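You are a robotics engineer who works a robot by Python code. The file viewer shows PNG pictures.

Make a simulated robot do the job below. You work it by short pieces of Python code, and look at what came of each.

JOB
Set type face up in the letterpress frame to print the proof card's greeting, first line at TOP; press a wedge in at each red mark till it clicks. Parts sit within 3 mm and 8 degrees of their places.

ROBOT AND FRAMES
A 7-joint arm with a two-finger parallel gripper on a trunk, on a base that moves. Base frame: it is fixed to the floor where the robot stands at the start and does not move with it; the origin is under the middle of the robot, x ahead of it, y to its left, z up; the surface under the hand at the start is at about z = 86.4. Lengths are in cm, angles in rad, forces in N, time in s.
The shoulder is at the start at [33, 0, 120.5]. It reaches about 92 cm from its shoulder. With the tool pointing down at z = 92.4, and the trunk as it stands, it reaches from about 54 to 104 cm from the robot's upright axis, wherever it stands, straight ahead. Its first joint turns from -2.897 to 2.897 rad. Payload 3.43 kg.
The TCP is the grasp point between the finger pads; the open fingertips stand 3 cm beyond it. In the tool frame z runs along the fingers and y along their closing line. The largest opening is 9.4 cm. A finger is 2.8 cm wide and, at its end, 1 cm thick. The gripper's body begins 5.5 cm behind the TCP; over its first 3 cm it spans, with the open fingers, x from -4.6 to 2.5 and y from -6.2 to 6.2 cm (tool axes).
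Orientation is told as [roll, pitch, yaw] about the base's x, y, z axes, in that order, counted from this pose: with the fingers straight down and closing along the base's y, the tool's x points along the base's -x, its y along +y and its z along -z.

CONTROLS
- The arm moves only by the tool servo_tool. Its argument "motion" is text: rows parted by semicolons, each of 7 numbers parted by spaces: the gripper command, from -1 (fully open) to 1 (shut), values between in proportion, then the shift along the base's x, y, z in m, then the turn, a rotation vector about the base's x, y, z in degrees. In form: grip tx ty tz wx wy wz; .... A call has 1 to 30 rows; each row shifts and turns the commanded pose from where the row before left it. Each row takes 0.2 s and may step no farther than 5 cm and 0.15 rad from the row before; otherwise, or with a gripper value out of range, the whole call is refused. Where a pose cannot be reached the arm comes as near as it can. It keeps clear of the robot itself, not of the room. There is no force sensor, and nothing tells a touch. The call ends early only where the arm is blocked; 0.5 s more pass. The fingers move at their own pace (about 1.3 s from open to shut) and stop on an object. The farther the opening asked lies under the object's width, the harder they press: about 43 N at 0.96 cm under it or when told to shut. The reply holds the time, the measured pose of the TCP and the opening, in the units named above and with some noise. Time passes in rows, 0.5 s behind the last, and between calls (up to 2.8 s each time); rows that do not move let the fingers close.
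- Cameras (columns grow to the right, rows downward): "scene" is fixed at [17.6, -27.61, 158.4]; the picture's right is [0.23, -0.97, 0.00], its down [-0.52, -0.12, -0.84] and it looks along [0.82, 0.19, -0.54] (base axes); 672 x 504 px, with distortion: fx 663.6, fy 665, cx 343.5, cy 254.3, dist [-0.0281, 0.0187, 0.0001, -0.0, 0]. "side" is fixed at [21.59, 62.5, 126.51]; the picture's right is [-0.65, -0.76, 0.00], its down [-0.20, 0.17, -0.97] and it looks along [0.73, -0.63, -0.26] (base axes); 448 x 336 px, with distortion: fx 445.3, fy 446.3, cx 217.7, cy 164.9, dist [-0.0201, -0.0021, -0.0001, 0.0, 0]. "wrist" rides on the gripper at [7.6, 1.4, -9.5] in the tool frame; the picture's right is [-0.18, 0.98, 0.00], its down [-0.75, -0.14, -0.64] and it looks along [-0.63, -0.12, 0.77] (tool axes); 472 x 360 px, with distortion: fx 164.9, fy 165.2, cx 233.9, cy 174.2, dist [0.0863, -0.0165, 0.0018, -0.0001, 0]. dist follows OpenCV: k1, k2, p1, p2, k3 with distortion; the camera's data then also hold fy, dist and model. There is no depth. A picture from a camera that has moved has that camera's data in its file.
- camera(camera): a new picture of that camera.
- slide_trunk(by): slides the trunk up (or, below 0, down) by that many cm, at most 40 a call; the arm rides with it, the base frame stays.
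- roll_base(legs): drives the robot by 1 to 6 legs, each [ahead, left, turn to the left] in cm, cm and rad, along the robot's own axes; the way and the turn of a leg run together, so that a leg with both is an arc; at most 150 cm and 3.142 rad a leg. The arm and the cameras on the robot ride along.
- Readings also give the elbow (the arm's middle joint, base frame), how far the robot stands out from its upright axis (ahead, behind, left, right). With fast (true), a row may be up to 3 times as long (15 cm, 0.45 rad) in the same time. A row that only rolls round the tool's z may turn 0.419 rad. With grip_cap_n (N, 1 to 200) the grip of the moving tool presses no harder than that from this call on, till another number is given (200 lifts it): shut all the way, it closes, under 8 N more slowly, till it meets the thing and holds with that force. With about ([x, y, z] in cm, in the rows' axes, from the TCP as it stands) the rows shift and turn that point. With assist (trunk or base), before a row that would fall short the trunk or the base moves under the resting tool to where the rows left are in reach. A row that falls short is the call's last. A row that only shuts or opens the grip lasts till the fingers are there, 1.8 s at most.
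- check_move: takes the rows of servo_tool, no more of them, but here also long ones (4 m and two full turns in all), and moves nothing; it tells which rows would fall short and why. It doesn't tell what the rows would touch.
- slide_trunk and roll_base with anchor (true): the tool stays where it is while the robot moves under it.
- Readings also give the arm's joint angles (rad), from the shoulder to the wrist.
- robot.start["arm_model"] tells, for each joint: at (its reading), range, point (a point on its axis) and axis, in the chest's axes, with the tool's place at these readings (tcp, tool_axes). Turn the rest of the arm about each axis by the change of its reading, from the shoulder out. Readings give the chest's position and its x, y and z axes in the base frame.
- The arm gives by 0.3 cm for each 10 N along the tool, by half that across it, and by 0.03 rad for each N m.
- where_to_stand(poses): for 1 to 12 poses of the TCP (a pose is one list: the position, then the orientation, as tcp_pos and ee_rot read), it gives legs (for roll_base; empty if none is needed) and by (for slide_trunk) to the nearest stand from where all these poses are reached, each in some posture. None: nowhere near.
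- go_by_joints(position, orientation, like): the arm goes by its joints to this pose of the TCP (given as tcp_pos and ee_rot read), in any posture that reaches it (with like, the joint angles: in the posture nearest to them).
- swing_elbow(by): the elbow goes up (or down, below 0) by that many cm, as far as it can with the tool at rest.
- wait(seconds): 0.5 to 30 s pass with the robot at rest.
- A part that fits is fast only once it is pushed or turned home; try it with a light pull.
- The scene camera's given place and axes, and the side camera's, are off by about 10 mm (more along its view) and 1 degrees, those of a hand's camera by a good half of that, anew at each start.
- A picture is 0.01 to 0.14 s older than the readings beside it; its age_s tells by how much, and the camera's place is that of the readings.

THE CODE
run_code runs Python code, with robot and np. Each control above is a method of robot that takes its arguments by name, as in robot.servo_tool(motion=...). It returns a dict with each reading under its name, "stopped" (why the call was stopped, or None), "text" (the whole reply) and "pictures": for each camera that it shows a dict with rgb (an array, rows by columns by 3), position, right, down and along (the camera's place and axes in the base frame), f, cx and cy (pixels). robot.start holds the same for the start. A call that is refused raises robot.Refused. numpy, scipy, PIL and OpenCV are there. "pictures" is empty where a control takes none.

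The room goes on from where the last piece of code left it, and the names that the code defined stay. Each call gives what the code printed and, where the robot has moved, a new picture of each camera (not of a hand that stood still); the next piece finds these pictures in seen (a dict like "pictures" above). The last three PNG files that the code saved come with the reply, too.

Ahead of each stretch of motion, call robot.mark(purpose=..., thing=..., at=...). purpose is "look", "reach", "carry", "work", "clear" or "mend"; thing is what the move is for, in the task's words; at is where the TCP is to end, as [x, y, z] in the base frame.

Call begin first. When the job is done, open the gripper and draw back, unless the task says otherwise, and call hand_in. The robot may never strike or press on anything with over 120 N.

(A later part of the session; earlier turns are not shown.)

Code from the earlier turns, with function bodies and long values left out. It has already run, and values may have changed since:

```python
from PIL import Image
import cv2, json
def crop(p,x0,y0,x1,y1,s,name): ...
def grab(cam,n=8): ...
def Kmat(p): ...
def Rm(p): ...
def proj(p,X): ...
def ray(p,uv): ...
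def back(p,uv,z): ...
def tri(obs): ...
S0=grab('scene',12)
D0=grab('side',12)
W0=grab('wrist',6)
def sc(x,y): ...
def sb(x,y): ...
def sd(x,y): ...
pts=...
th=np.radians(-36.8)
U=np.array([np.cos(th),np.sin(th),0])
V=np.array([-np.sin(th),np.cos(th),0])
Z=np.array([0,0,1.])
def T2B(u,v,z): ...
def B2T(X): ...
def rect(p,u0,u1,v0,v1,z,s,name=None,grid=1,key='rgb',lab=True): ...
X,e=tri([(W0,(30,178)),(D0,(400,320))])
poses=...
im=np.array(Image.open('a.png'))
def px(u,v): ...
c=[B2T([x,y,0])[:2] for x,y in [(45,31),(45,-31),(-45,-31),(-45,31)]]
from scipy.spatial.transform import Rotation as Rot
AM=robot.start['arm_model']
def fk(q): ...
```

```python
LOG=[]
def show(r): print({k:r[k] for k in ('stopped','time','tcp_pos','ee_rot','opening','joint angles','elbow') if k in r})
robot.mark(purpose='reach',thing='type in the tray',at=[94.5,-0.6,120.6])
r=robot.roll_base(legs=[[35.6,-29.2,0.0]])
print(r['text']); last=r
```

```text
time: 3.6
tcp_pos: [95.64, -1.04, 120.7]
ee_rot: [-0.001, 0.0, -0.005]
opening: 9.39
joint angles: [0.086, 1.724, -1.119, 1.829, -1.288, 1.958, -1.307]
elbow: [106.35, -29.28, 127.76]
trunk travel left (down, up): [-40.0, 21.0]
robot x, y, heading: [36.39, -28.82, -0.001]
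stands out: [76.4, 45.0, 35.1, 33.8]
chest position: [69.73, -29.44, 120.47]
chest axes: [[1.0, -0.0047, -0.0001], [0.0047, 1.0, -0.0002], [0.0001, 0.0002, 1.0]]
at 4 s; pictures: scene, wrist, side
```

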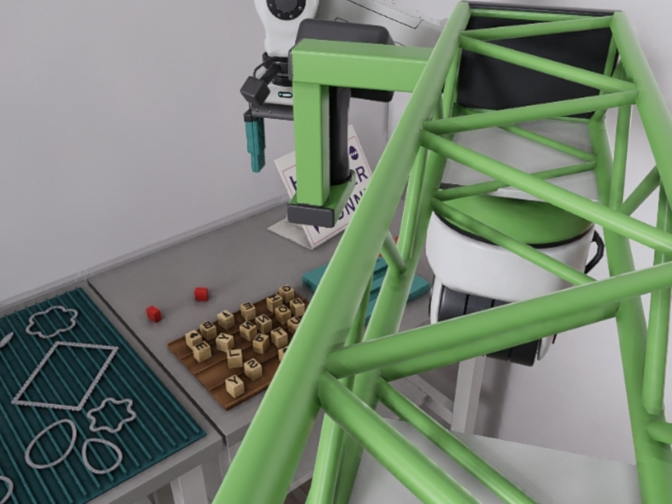

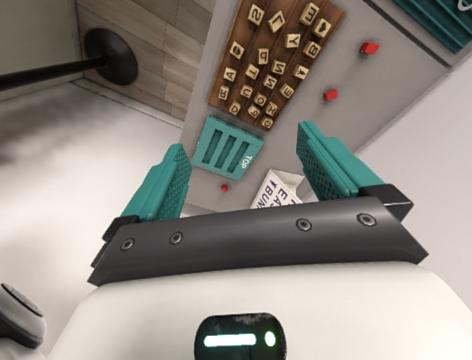

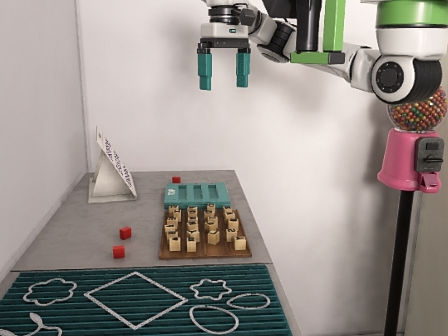

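```python
def grab(cam,n=8,verbose=False):
    ims=[];ps=[];Rs=[]
    for i in range(n):
        r=robot.camera(camera=cam); p=r['pictures'][cam]; ims.append(p['rgb'].astype(np.float32)); ps.append(p['position']); Rs.append(Rm(p))
    p=dict(p); p['avg']=np.mean(ims,0); p['rgb']=np.clip(p['avg']+0.5,0,255).astype(np.uint8)
    p['position']=np.mean(ps,0); u_,s_,vt=np.linalg.svd(np.mean(Rs,0)); R=u_@vt
    p['right'],p['down'],p['along']=R
    if verbose: print(np.array(ps),np.array(Rs)[:,2], np.std(ims,0).mean())
    return p
W1=grab('wrist',8,True); S1=grab('scene',6); D1=grab('side',6)
rect(W1,56,116,46,84,89.4,21,'a.png',grid=2)
crop(W1,150,0,400,220,5,'b.png')
crop(D1,180,0,280,110,8,'c.png')
```

```text
[[ 88.1    0.38 130.26]
 [ 88.1    0.38 130.26]
 [ 88.1    0.38 130.26]
 [ 88.1    0.38 130.26]
 [ 88.1    0.38 130.26]
 [ 88.1    0.38 130.26]
 [ 88.1    0.38 130.26]
 [ 88.1    0.38 130.26]] [[ 0.63   -0.1216 -0.7669]
 [ 0.63   -0.1216 -0.7669]
 [ 0.63   -0.1216 -0.7669]
 [ 0.63   -0.1216 -0.7669]
 [ 0.63   -0.1216 -0.7669]
 [ 0.63   -0.1216 -0.7669]
 [ 0.63   -0.1216 -0.7669]
 [ 0.63   -0.1216 -0.7669]] 6.6783614
at 4 s; pictures: a.png, b.png, c.png
```

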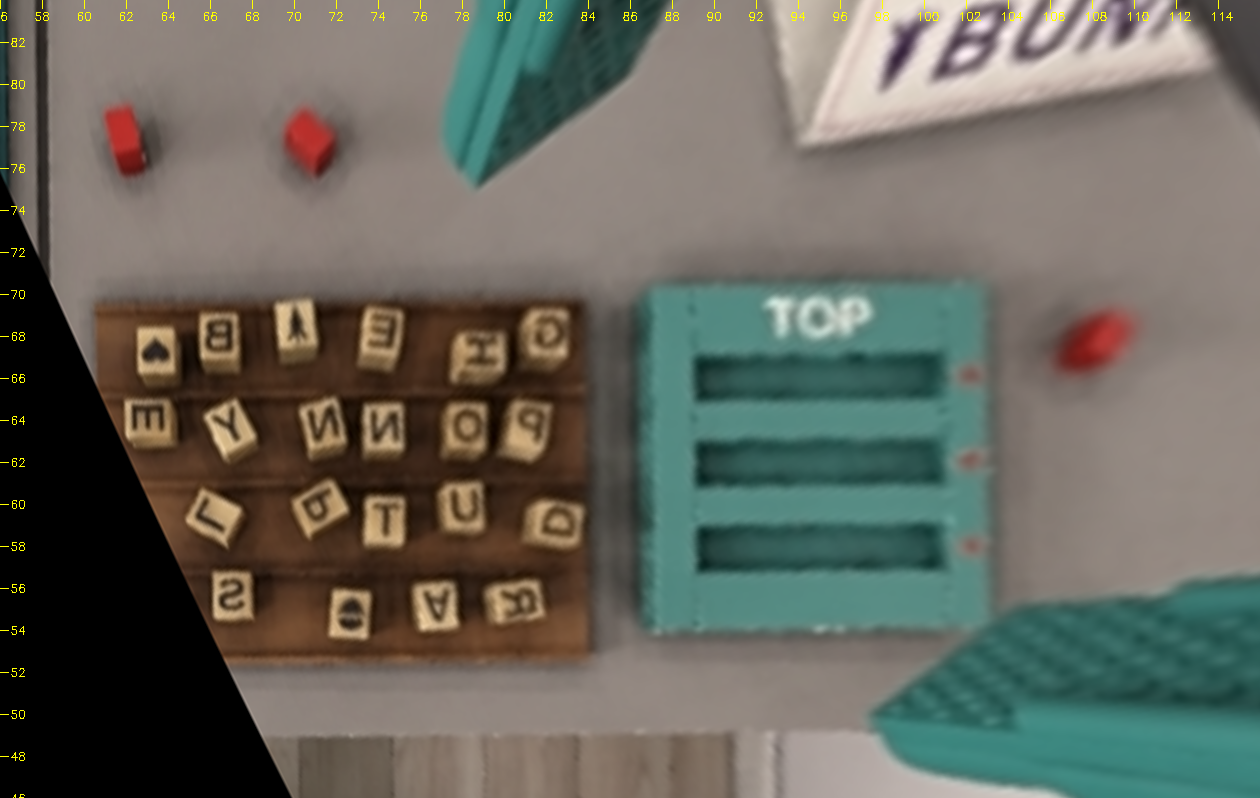

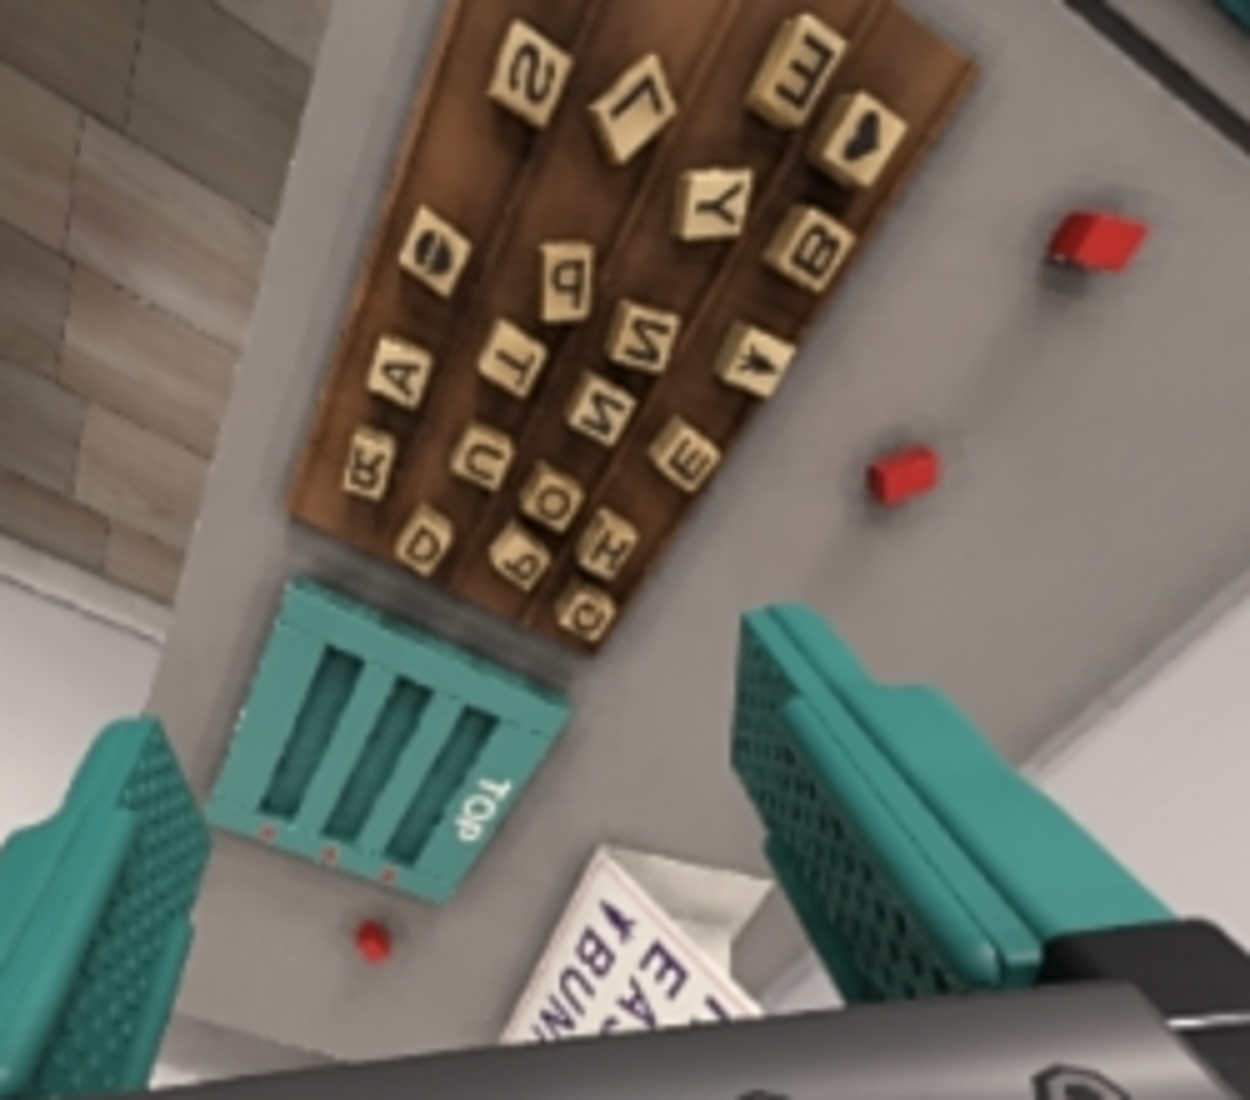

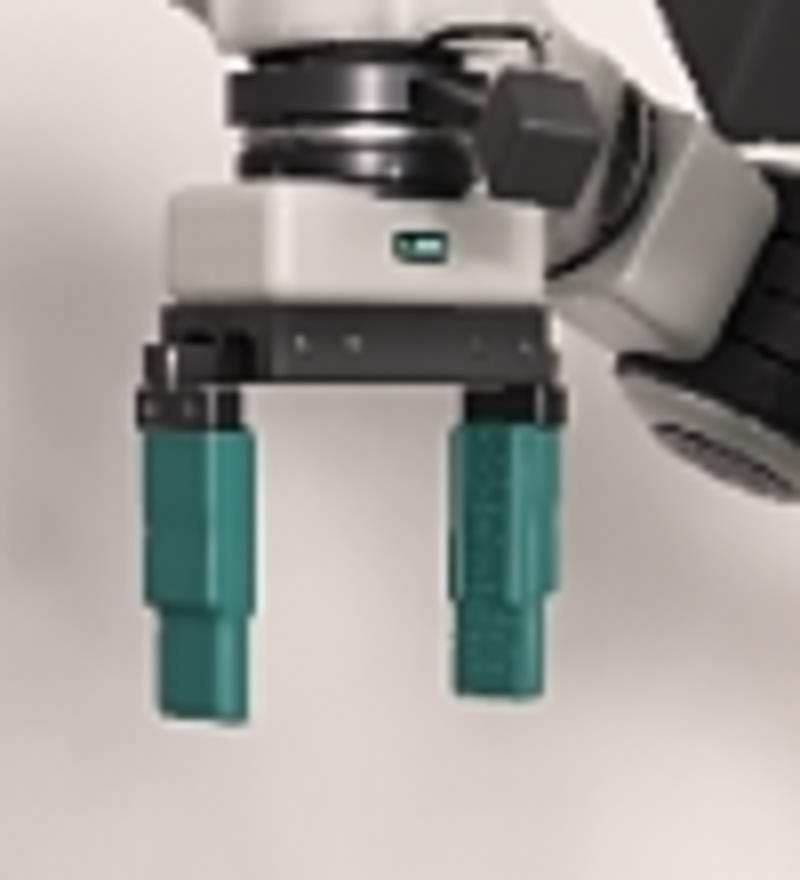

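```python
R0=np.diag([-1.,1,-1])
def Rtool(e): return Rot.from_euler('xyz',e).as_matrix()@R0
def gcmd(o): return float(np.clip(1-2*o/9.4,-1,1))
YAW0=np.degrees(th)
# commanded state: position (base), yaw (deg), grip
cmd={'p':np.array(last['tcp_pos'],float),'yaw':np.degrees(last['ee_rot'][2]),'g':-1.0}
def plan(way,vmax=4.0,wmax=8.3,rnd=1.5,acc=2.0,vend=None):
    """way: list of (pos, yaw, opening or None). Returns per-row absolute samples on a rounded path."""
    P=[np.r_[cmd['p'],cmd['yaw'],cmd['g']]]
    for p,y,o in way: P.append(np.r_[p,P[-1][3] if y is None else y,P[-1][4] if o is None else gcmd(o)])
    P=np.array(P); seg=np.diff(P,axis=0)
    L=np.maximum(np.maximum(np.linalg.norm(seg[:,:3],axis=1),np.abs(seg[:,3])*vmax/wmax),1e-4)
    s=np.r_[0,np.cumsum(L)]; n=max(int(s[-1]/0.02),10); ss=np.linspace(0,s[-1],n)
    Q=np.stack([np.interp(ss,s,P[:,i]) for i in range(5)],1)
    k=int(rnd/(s[-1]/n))
    if k>1 and len(way)>1:
        k=min(k,n-2)
        E=np.r_[2*Q[0]-Q[k:0:-1],Q,2*Q[-1]-Q[-2:-k-2:-1]]; w=np.ones(2*k+1)/(2*k+1)
        Q=np.stack([np.convolve(E[:,i],w,'valid') for i in range(5)],1)
    d=np.diff(Q,axis=0); dl=np.maximum(np.linalg.norm(d[:,:3],axis=1),np.abs(d[:,3])*vmax/wmax); ss=np.r_[0,np.cumsum(dl)]; S=ss[-1]
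    sm=(ss[1:]+ss[:-1])/2
    v=np.minimum(vmax,np.minimum(np.sqrt(2*acc*sm+0.01),np.sqrt(2*acc*(vend or 1)*(S-sm)+0.01)))
    t=np.r_[0,np.cumsum(dl/v)]; N=max(1,int(np.ceil(t[-1])))
    tt=np.linspace(0,t[-1],N+1)
    return np.stack([np.interp(tt,t+np.arange(len(t))*1e-9,Q[:,i]) for i in range(5)],1)[1:-1].tolist()+[P[-1].tolist()]
def rows_of(Q,tilt=None):
    prev=np.r_[cmd['p'],cmd['yaw']]; rows=[]
    for q in Q:
        q=np.array(q); d=q[:4]-prev; prev=q[:4]
        rows.append([q[4],d[0]/100,d[1]/100,d[2]/100,0,0,d[3]])
    if tilt is not None: rows[-1][4]+=tilt[0]; rows[-1][5]+=tilt[1]
    return rows
def txt(rows): return '; '.join(' '.join('%.6f'%x for x in r) for r in rows)
def run(Q,**kw):
    global last
    for i in range(0,len(Q),30):
        q=Q[i:i+30]; r=robot.servo_tool(motion=txt(rows_of(q)),**kw); last=r
        cmd['p']=np.array(q[-1][:3]); cmd['yaw']=q[-1][3]; cmd['g']=q[-1][4]
        LOG.append((dict(cmd),{k:r[k] for k in r if k not in('pictures','text')}))
        if r['stopped']: print('STOPPED',r['text']); raise RuntimeError('stopped')
    e=np.array(r['tcp_pos'])-cmd['p']; ey=(np.degrees(r['ee_rot'][2])-cmd['yaw']+180)%360-180
    print('t',r['time'],'rows',len(Q),'uvz',B2T(r['tcp_pos']).round(2),'err',B2T(e).round(2),'rp',r['ee_rot'][:2],'eyaw %.2f'%ey,'open',r['opening'],'q',r['joint angles'])
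    return r
def check(Q): print(robot.check_move(motion=txt(rows_of(Q[:30])))['text'])
VIEWS=[W1]; W1['tcp']=np.array(last['tcp_pos']); W1['rot']=np.array(last['ee_rot']); W1['open']=last['opening']
def look(n=5):
    p=grab('wrist',n); p['tcp']=np.array(last['tcp_pos']); p['rot']=np.array(last['ee_rot']); p['open']=last['opening']; VIEWS.append(p); return p
print(B2T(cmd['p']))
Q=plan([(T2B(76.5,58.5,106),YAW0,6.0)])
check(Q); check(plan([(T2B(76.5,58.5,106),YAW0,6.0),(T2B(80.5,55.3,92),-119,3)]))
robot.mark(purpose='reach',thing='type R',at=T2B(80.5,55.3,92).round(1).tolist())
r=run(Q); print(r['text'])
W2=look()
rect(W2,62,112,48,80,89.4,25,'a.png',grid=2)
```

```text
[ 77.20493286  56.45785634 120.7       ]
every row is in reach
every row is in reach
t 6.1 rows 7 uvz [ 76.39  58.71 106.  ] err [-0.11  0.21  0.  ] rp [-0.002, -0.006] eyaw -0.27 open 5.98 q [0.117, 1.712, -1.518, 1.923, -1.424, 1.576, -0.691]
time: 6.1
tcp_pos: [96.34, 1.25, 106.0]
ee_rot: [-0.002, -0.006, -0.647]
opening: 5.98
joint angles: [0.117, 1.712, -1.518, 1.923, -1.424, 1.576, -0.691]
elbow: [106.57, -30.32, 126.16]
joints allow a turn about the tool's z of: [3.665, -2.269]
trunk travel left (down, up): [-40.0, 21.0]
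robot x, y, heading: [36.36, -28.8, -0.001]
stands out: [76.6, 45.0, 39.1, 33.8]
chest position: [69.72, -29.43, 120.5]
chest axes: [[1.0, -0.0047, -0.0002], [0.0047, 1.0, -0.0001], [0.0002, 0.0001, 1.0]]
at 6 s; pictures: scene, wrist, side, a.png
```

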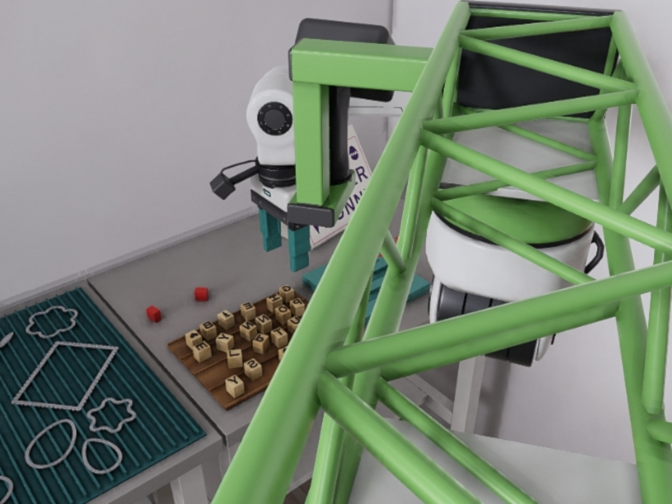

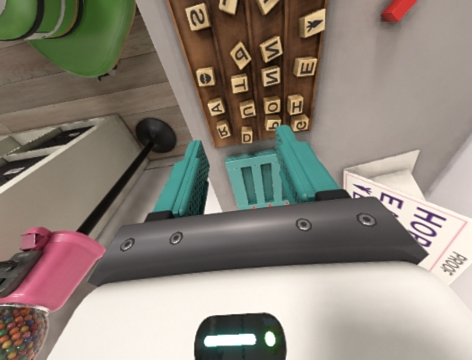

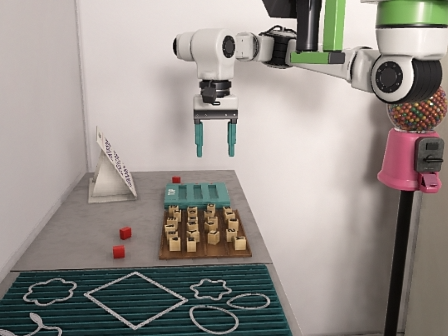

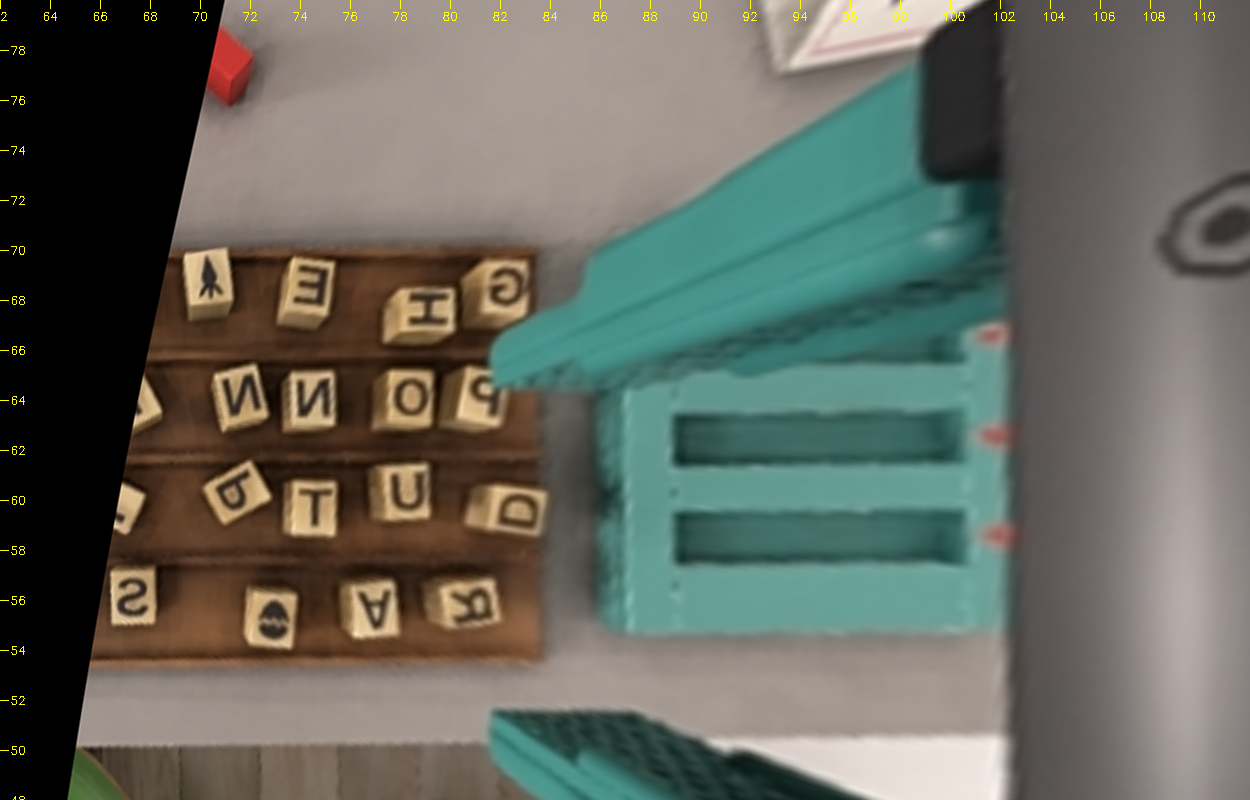

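```python
r=run(plan([(T2B(79,57.5,100.5),-79,4.6)])); W3=look()
r=run(plan([(T2B(80.6,56.0,95.5),-119,3.0)])); W4=look()
rect(W3,62,94,48,74,89.4,35,'a.png',grid=2)
rect(W4,68,94,46,68,89.4,45,'b.png',grid=2)
crop(W4,150,60,330,220,6,'c.png')
```

```text
t 8.0 rows 7 uvz [ 79.05  57.51 100.39] err [ 0.05  0.01 -0.11] rp [0.002, 0.0] eyaw -0.01 open 4.56 q [0.192, 1.665, -1.634, 1.967, -1.51, 1.478, 0.003]
t 9.8 rows 7 uvz [80.59 55.94 95.38] err [-0.01 -0.06 -0.12] rp [0.0, -0.001] eyaw 0.11 open 3.02 q [0.244, 1.609, -1.728, 1.997, -1.599, 1.412, 0.679]
at 10 s; pictures: scene, wrist, side, a.png, b.png, c.png
```

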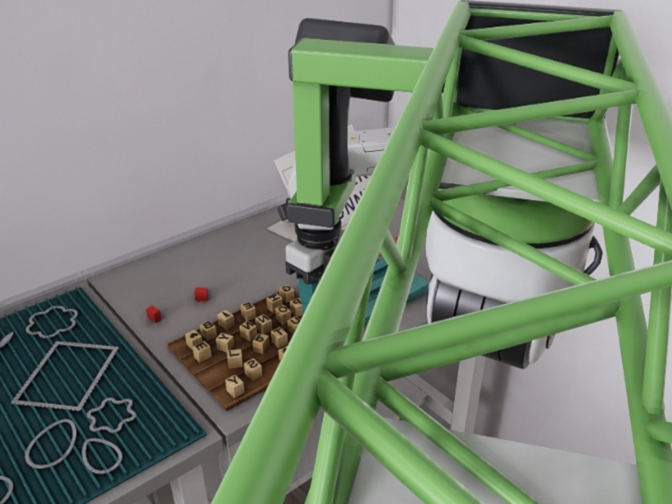

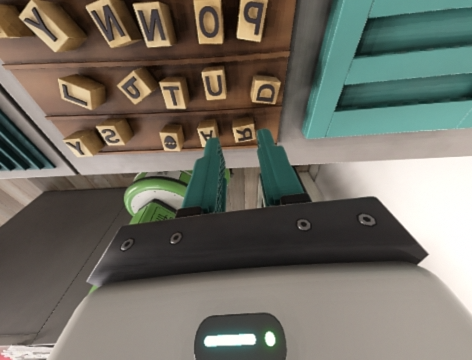

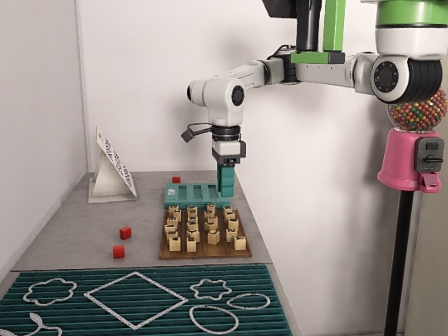

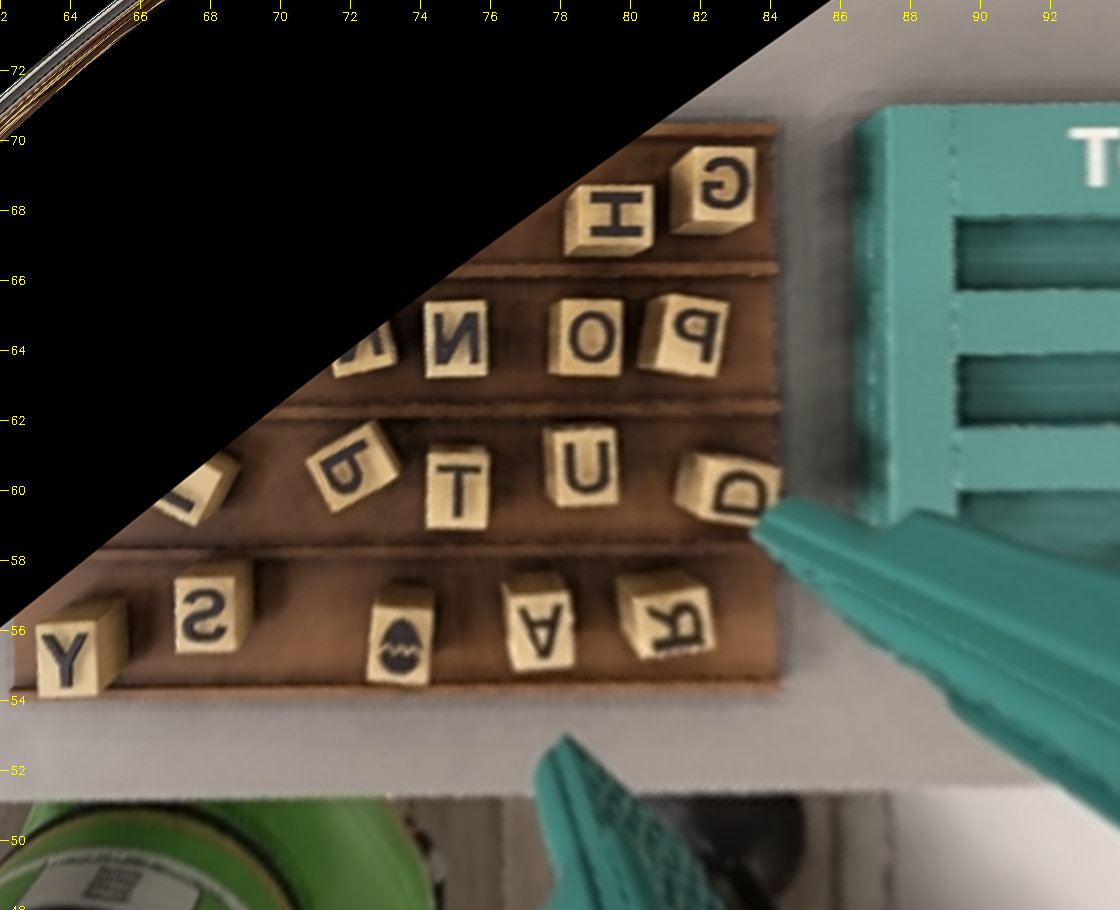

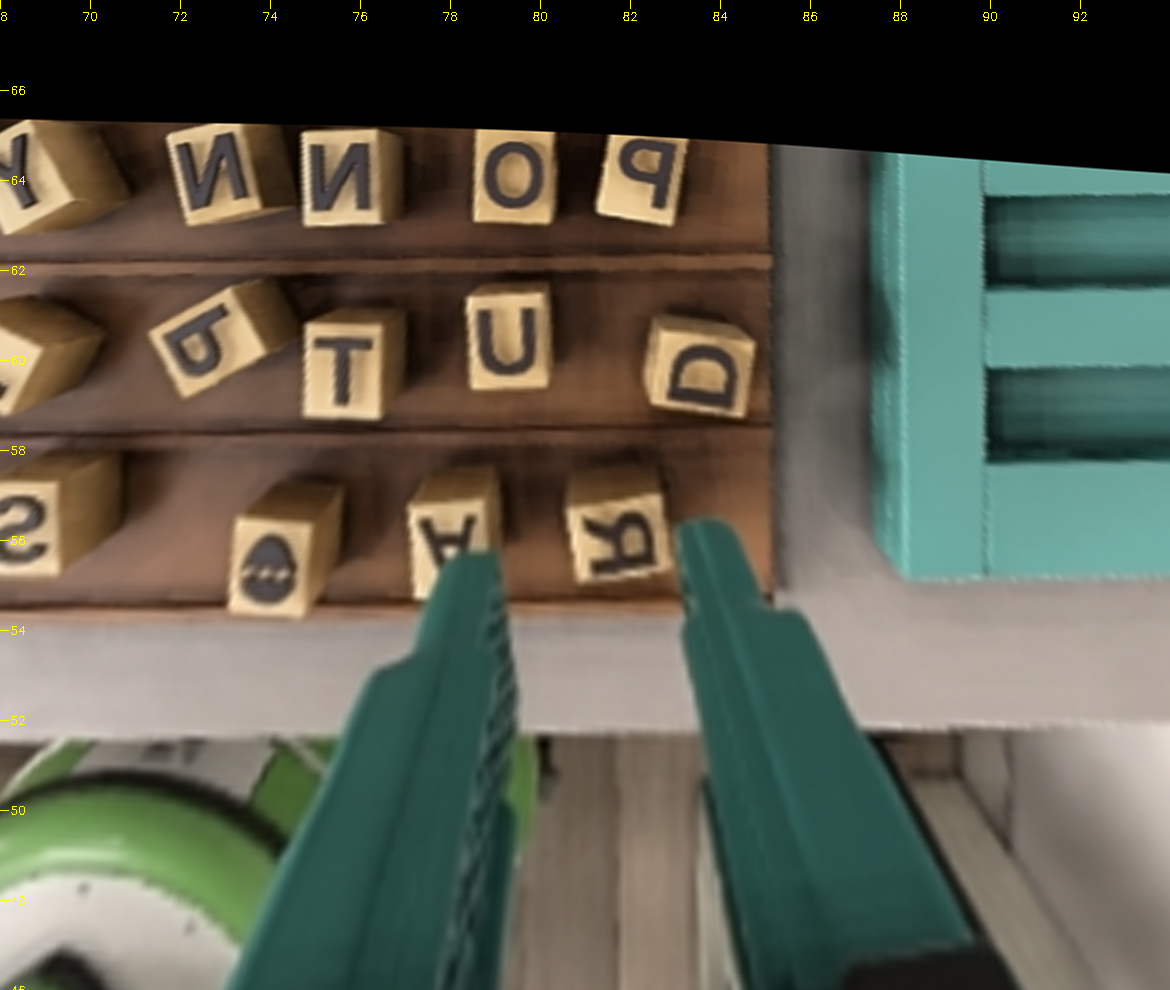

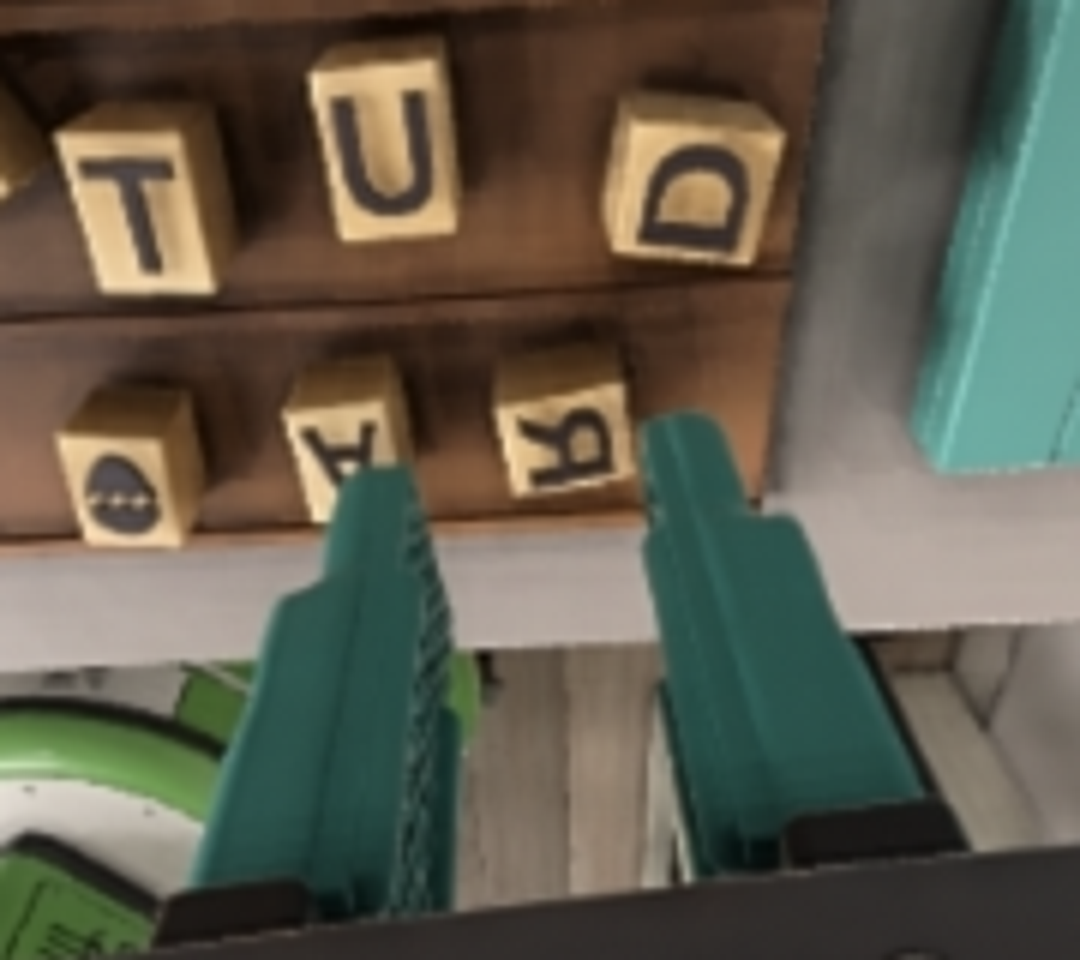

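```python
from scipy.optimize import least_squares
from scipy import ndimage as ndi
init={'heart':(63.5,67.1,180),'B':(66.4,67.7,0),'carrot':(70.1,68.5,185),'E1':(74.2,68.1,-8),'H':(79.0,67.2,-90),'G':(82.1,68.0,0),
'E2':(63.0,64.1,90),'Y2':(66.9,63.7,28),'N1':(71.3,63.8,12),'N2':(74.3,63.8,0),'O':(78.2,63.6,0),'P1':(81.4,63.7,-8),
'L':(66.2,59.4,60),'P2':(71.1,60.0,120),'T':(74.3,59.3,0),'U':(78.1,60.0,3),'D':(82.6,59.1,83),
'Y1':(62.7,54.3,0),'S':(67.0,55.6,0),'egg':(72.7,54.9,-4),'A':(76.9,55.2,183),'R':(80.7,55.3,-82)}
def glyph_centroid(p,u,v,z):
    s=30
    for it in range(3):
        im=rect(p,u-1.2,u+1.2,v-1.2,v+1.2,z,s,key='avg')
        y,x=np.mgrid[:im.shape[0],:im.shape[1]]; uu=u-1.2+(x+.5)/s; vv=v+1.2-(y+.5)/s
        rr=np.hypot(uu-u,vv-v); Rr,G,B=im[...,0],im[...,1],im[...,2]
        if (G[rr<1.1]>Rr[rr<1.1]+8).any() or (im.sum(2)[rr<1.0]<10).any(): return None
        top=np.percentile(G[rr<0.9],80)
        hull=cv2.convexHull(np.argwhere((G>0.85*top)&(rr<1.3))[:,::-1].astype(np.int32)); m=np.zeros(G.shape,np.uint8); cv2.fillConvexPoly(m,hull,1); m=ndi.binary_erosion(m,iterations=2)
        w=np.clip((0.75*top-G)/(0.3*top),0,1)*m*(rr<1.0)
        if w.sum()<20: return None
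        u,v=(w*uu).sum()/w.sum(),(w*vv).sum()/w.sum()
    return u,v
offs=[(0,0),(0.15,0.5),(0.6,0.75),(1.1,0.75)]
OBS=[]
for i,p in enumerate(VIEWS):
    for k,(u,v,a) in init.items():
        c=glyph_centroid(p,u+offs[i][0],v+offs[i][1],89.4)
        if c: OBS.append((i,k,proj(p,T2B(c[0],c[1],89.4))))
print(len(OBS),[sum(o[0]==i for o in OBS) for i in range(4)])
# nominal mount
Ms=[];ts=[]
for p in VIEWS:
    Rt=Rtool(p['rot']); Ms.append(Rm(p)@Rt); ts.append((p['position']-p['tcp'])@Rt)
u_,s_,vt=np.linalg.svd(np.mean(Ms,0)); M0=u_@vt; t0=np.mean(ts,0); print(M0.round(4),np.round(ts,3))
def toolpose(p):
    Rt=Rm(p).T@M0; return p['position']-Rt@t0,Rt
def cam(p,he,dp=None):
    c,Rt=toolpose(p)
    if dp is not None: c=c+dp[:3]; Rt=Rot.from_rotvec(dp[3:]).as_matrix()@Rt
    q=dict(p); q['position']=c+Rt@(t0+he[:3]); R=M0@Rot.from_rotvec(he[3:6]).as_matrix().T@Rt.T
    q['right'],q['down'],q['along']=R; return q
names=list(init)
def res(x):
    he=x[:6]; z=x[6]; dps=x[7:7+24].reshape(4,6); uv=x[31:].reshape(-1,2)
    cs=[cam(p,he,dps[i]) for i,p in enumerate(VIEWS[:4])]; out=[]
    for i,k,o in OBS: out+=list((proj(cs[i],T2B(*uv[names.index(k)],z))-o)/0.2)
    out+=list(he[:3]/0.6)+list(he[3:]/0.012)+list((dps/np.array([.04]*3+[.001]*3)).ravel())+list((uv-uv0).ravel()/5)
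    return np.array(out)
uv0=np.array([init[k][:2] for k in names])
s=least_squares(res,np.r_[np.zeros(6),89.4,np.zeros(24),uv0.ravel()],loss='soft_l1')
x=s.x; sd_=np.sqrt(np.diag(np.linalg.inv(s.jac.T@s.jac)))
print('he',x[:6].round(4),sd_[:7].round(4),'z',x[6]); print(x[7:31].reshape(4,6).round(4)); print('rms px',np.sqrt(np.mean((s.fun[:2*len(OBS)]*.2)**2)), np.median(abs(s.fun[:2*len(OBS)]*.2)))
HE=x[:6].copy(); DP=x[7:31].reshape(4,6).copy(); ZG=x[6]; G0={k:x[31:].reshape(-1,2)[i] for i,k in enumerate(names)}
print({k:v.round(2).tolist() for k,v in G0.items()})
ims=[rect(cam(p,HE,DP[i]),60,104,52,72,ZG,28,key='avg') for i,p in enumerate(VIEWS)]
Image.fromarray(np.clip(np.vstack(ims[:2]),0,255).astype(np.uint8)).save('a.png');Image.fromarray(np.clip(np.vstack(ims[2:]),0,255).astype(np.uint8)).save('b.png')
```

```text
55 [21, 15, 11, 8]
[[-1.839e-01  9.829e-01 -3.000e-04]
 [-7.539e-01 -1.412e-01 -6.417e-01]
 [-6.308e-01 -1.178e-01  7.670e-01]] [[ 7.547  1.373 -9.561]
 [ 7.493  1.183 -9.508]
 [ 7.541  1.473 -9.517]
 [ 7.615  1.606 -9.608]]
he [-0.1846 -0.5175 -0.0516 -0.0047 -0.0031  0.0035] [0.1422 0.1359 0.6027 0.0034 0.0035 0.0117 0.6128] z 88.72535404612462
[[ 0.0257 -0.0093  0.0032 -0.0002 -0.0004  0.0002]
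 [-0.0105  0.058  -0.0237  0.0005  0.0001 -0.0002]
 [-0.0505 -0.0166  0.0136 -0.      0.0003 -0.0002]
 [ 0.0217 -0.0084  0.0043 -0.     -0.0002  0.0001]]
rms px 0.12739075030840014 0.055098509982144606
{'heart': [63.82, 67.46], 'B': [66.94, 68.28], 'carrot': [70.68, 68.71], 'E1': [75.02, 68.46], 'H': [79.68, 67.5], 'G': [82.97, 68.4], 'E2': [63.46, 64.43], 'Y2': [67.37, 63.98], 'N1': [71.98, 63.98], 'N2': [74.95, 63.82], 'O': [78.97, 63.89], 'P1': [82.15, 64.05], 'L': [66.33, 59.45], 'P2': [71.63, 60.0], 'T': [75.0, 59.54], 'U': [78.81, 59.91], 'D': [83.38, 59.1], 'Y1': [63.37, 54.51], 'S': [67.47, 55.66], 'egg': [73.27, 54.69], 'A': [77.46, 55.18], 'R': [81.48, 55.24]}
at 10 s; pictures: a.png, b.png
```

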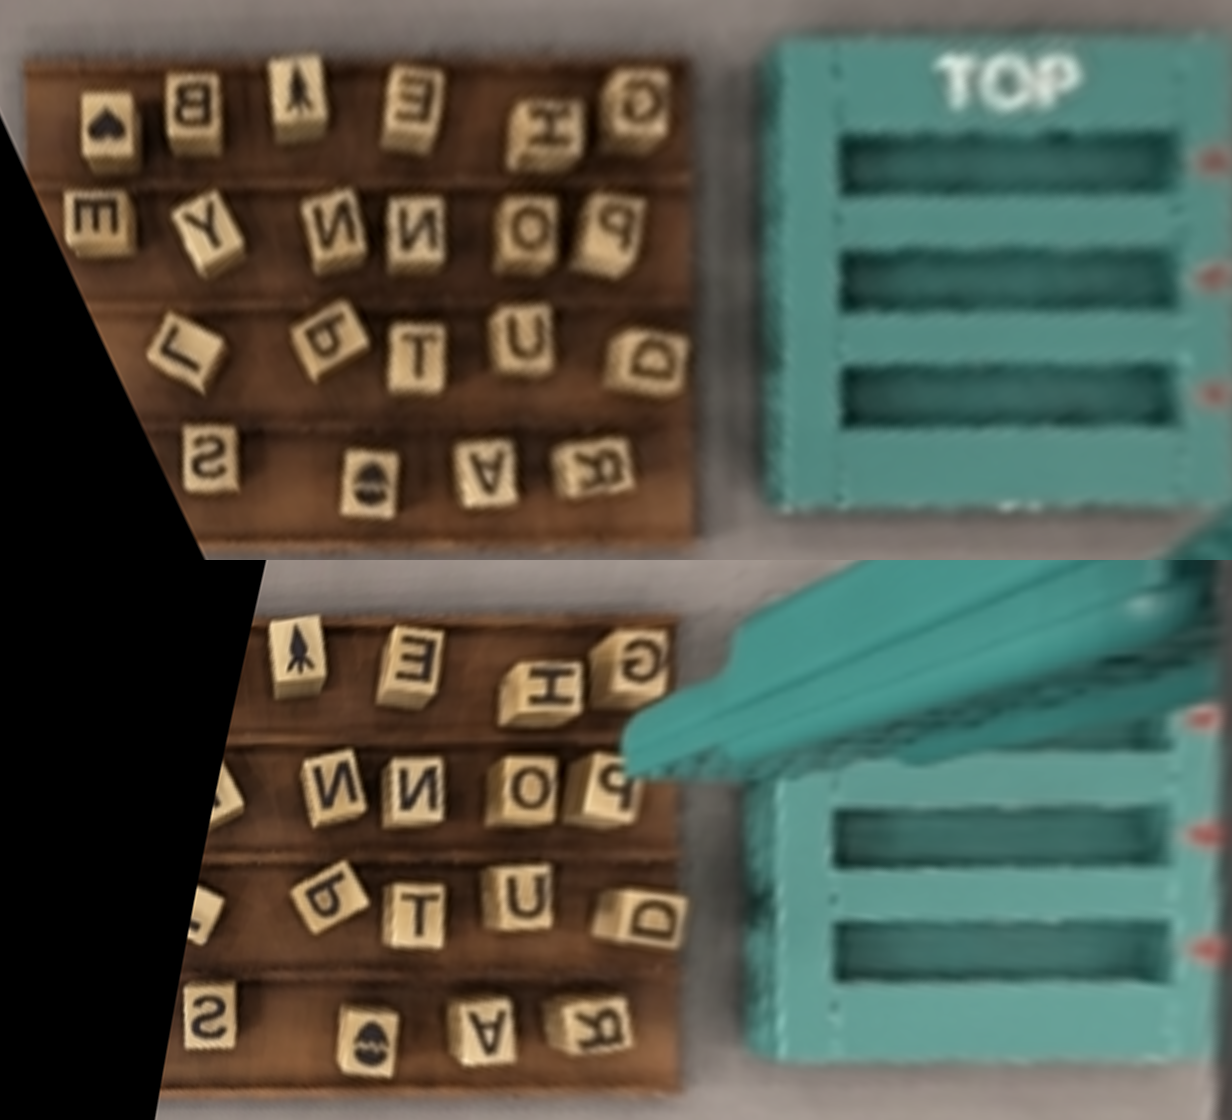

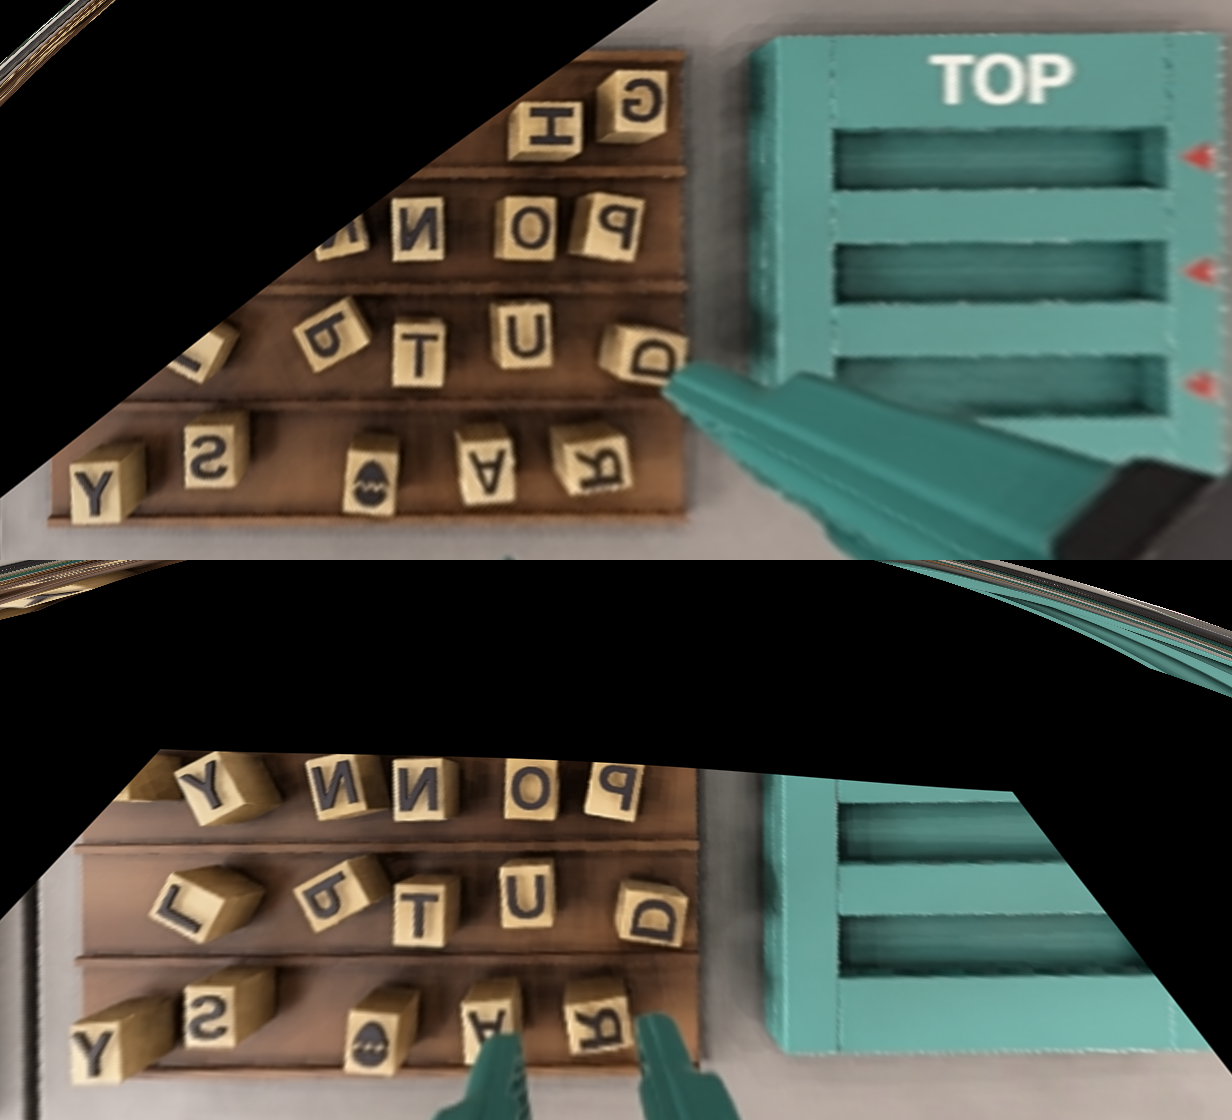

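```python
for p,(c,_) in zip(VIEWS[1:],LOG):
    t,Rt=toolpose(p); print(B2T(t-c['p']).round(2), B2T(p['tcp']-c['p']).round(2), Rot.from_matrix(Rt@R0).as_euler('xyz').round(4), np.radians(c['yaw']).round(4))
print(robot.camera(camera='wrist')['pictures']['wrist']['position'],W4['position'],last['pictures']['wrist']['position'] if last['pictures'] else None, seen['wrist']['position'])
def toolcam(he):
    q={k:W1[k] for k in('f','fy','cx','cy','dist')}; q['position']=t0+he[:3]; R=M0@Rot.from_rotvec(he[3:6]).as_matrix().T; q['right'],q['down'],q['along']=R; return q
def zoom(p,x0,y0,x1,y1,s,lines=(),pts=(),gain=1.0):
    im=cv2.resize(np.clip(p['avg'][y0:y1,x0:x1]*gain,0,255).astype(np.uint8),None,fx=s,fy=s,interpolation=cv2.INTER_CUBIC)
    for L in lines:
        cv2.polylines(im,[np.round(((np.array(L)+.5)-[x0,y0])*s*16-8).astype(np.int32)],False,(255,0,255),1,cv2.LINE_AA,4)
    for q in pts: cv2.circle(im,tuple(np.round(((np.array(q)+.5)-[x0,y0])*s).astype(int)),3,(255,0,0),1)
    return im
tc=toolcam(HE)
def fingerlines(tc,o,w=1.4):
    Ls=[]
    for sg in(-1,1):
        y=sg*o/2; Ls.append(proj(tc,[(w,y,0),(w,y,3),(-w,y,3),(-w,y,0)])); Ls.append(proj(tc,[(w,y,3),(w,y+sg,3),(w,y+sg,0)]))
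    return Ls
ims=[zoom(p,150,110,340,200,7,fingerlines(tc,p['open'])) for p in VIEWS]
Image.fromarray(np.vstack(ims[:2])).save('a.png');Image.fromarray(np.vstack(ims[2:])).save('b.png')
```

```text
[-0.05  0.02 -0.04] [-0.11  0.21  0.  ] [-1.000e-04 -6.000e-03 -6.452e-01] -0.6423
[ 0.09  0.05 -0.14] [ 0.05  0.01 -0.11] [ 0.0017 -0.     -1.3807] -1.3788
[ 0.16  0.03 -0.06] [-0.01 -0.06 -0.12] [-1.9000e-03 -1.1000e-03 -2.0751e+00] -2.0769
[103.13   2.42 104.98] [103.13   2.42 104.98] None [103.13   2.42 104.98]
at 10 s; pictures: a.png, b.png
```

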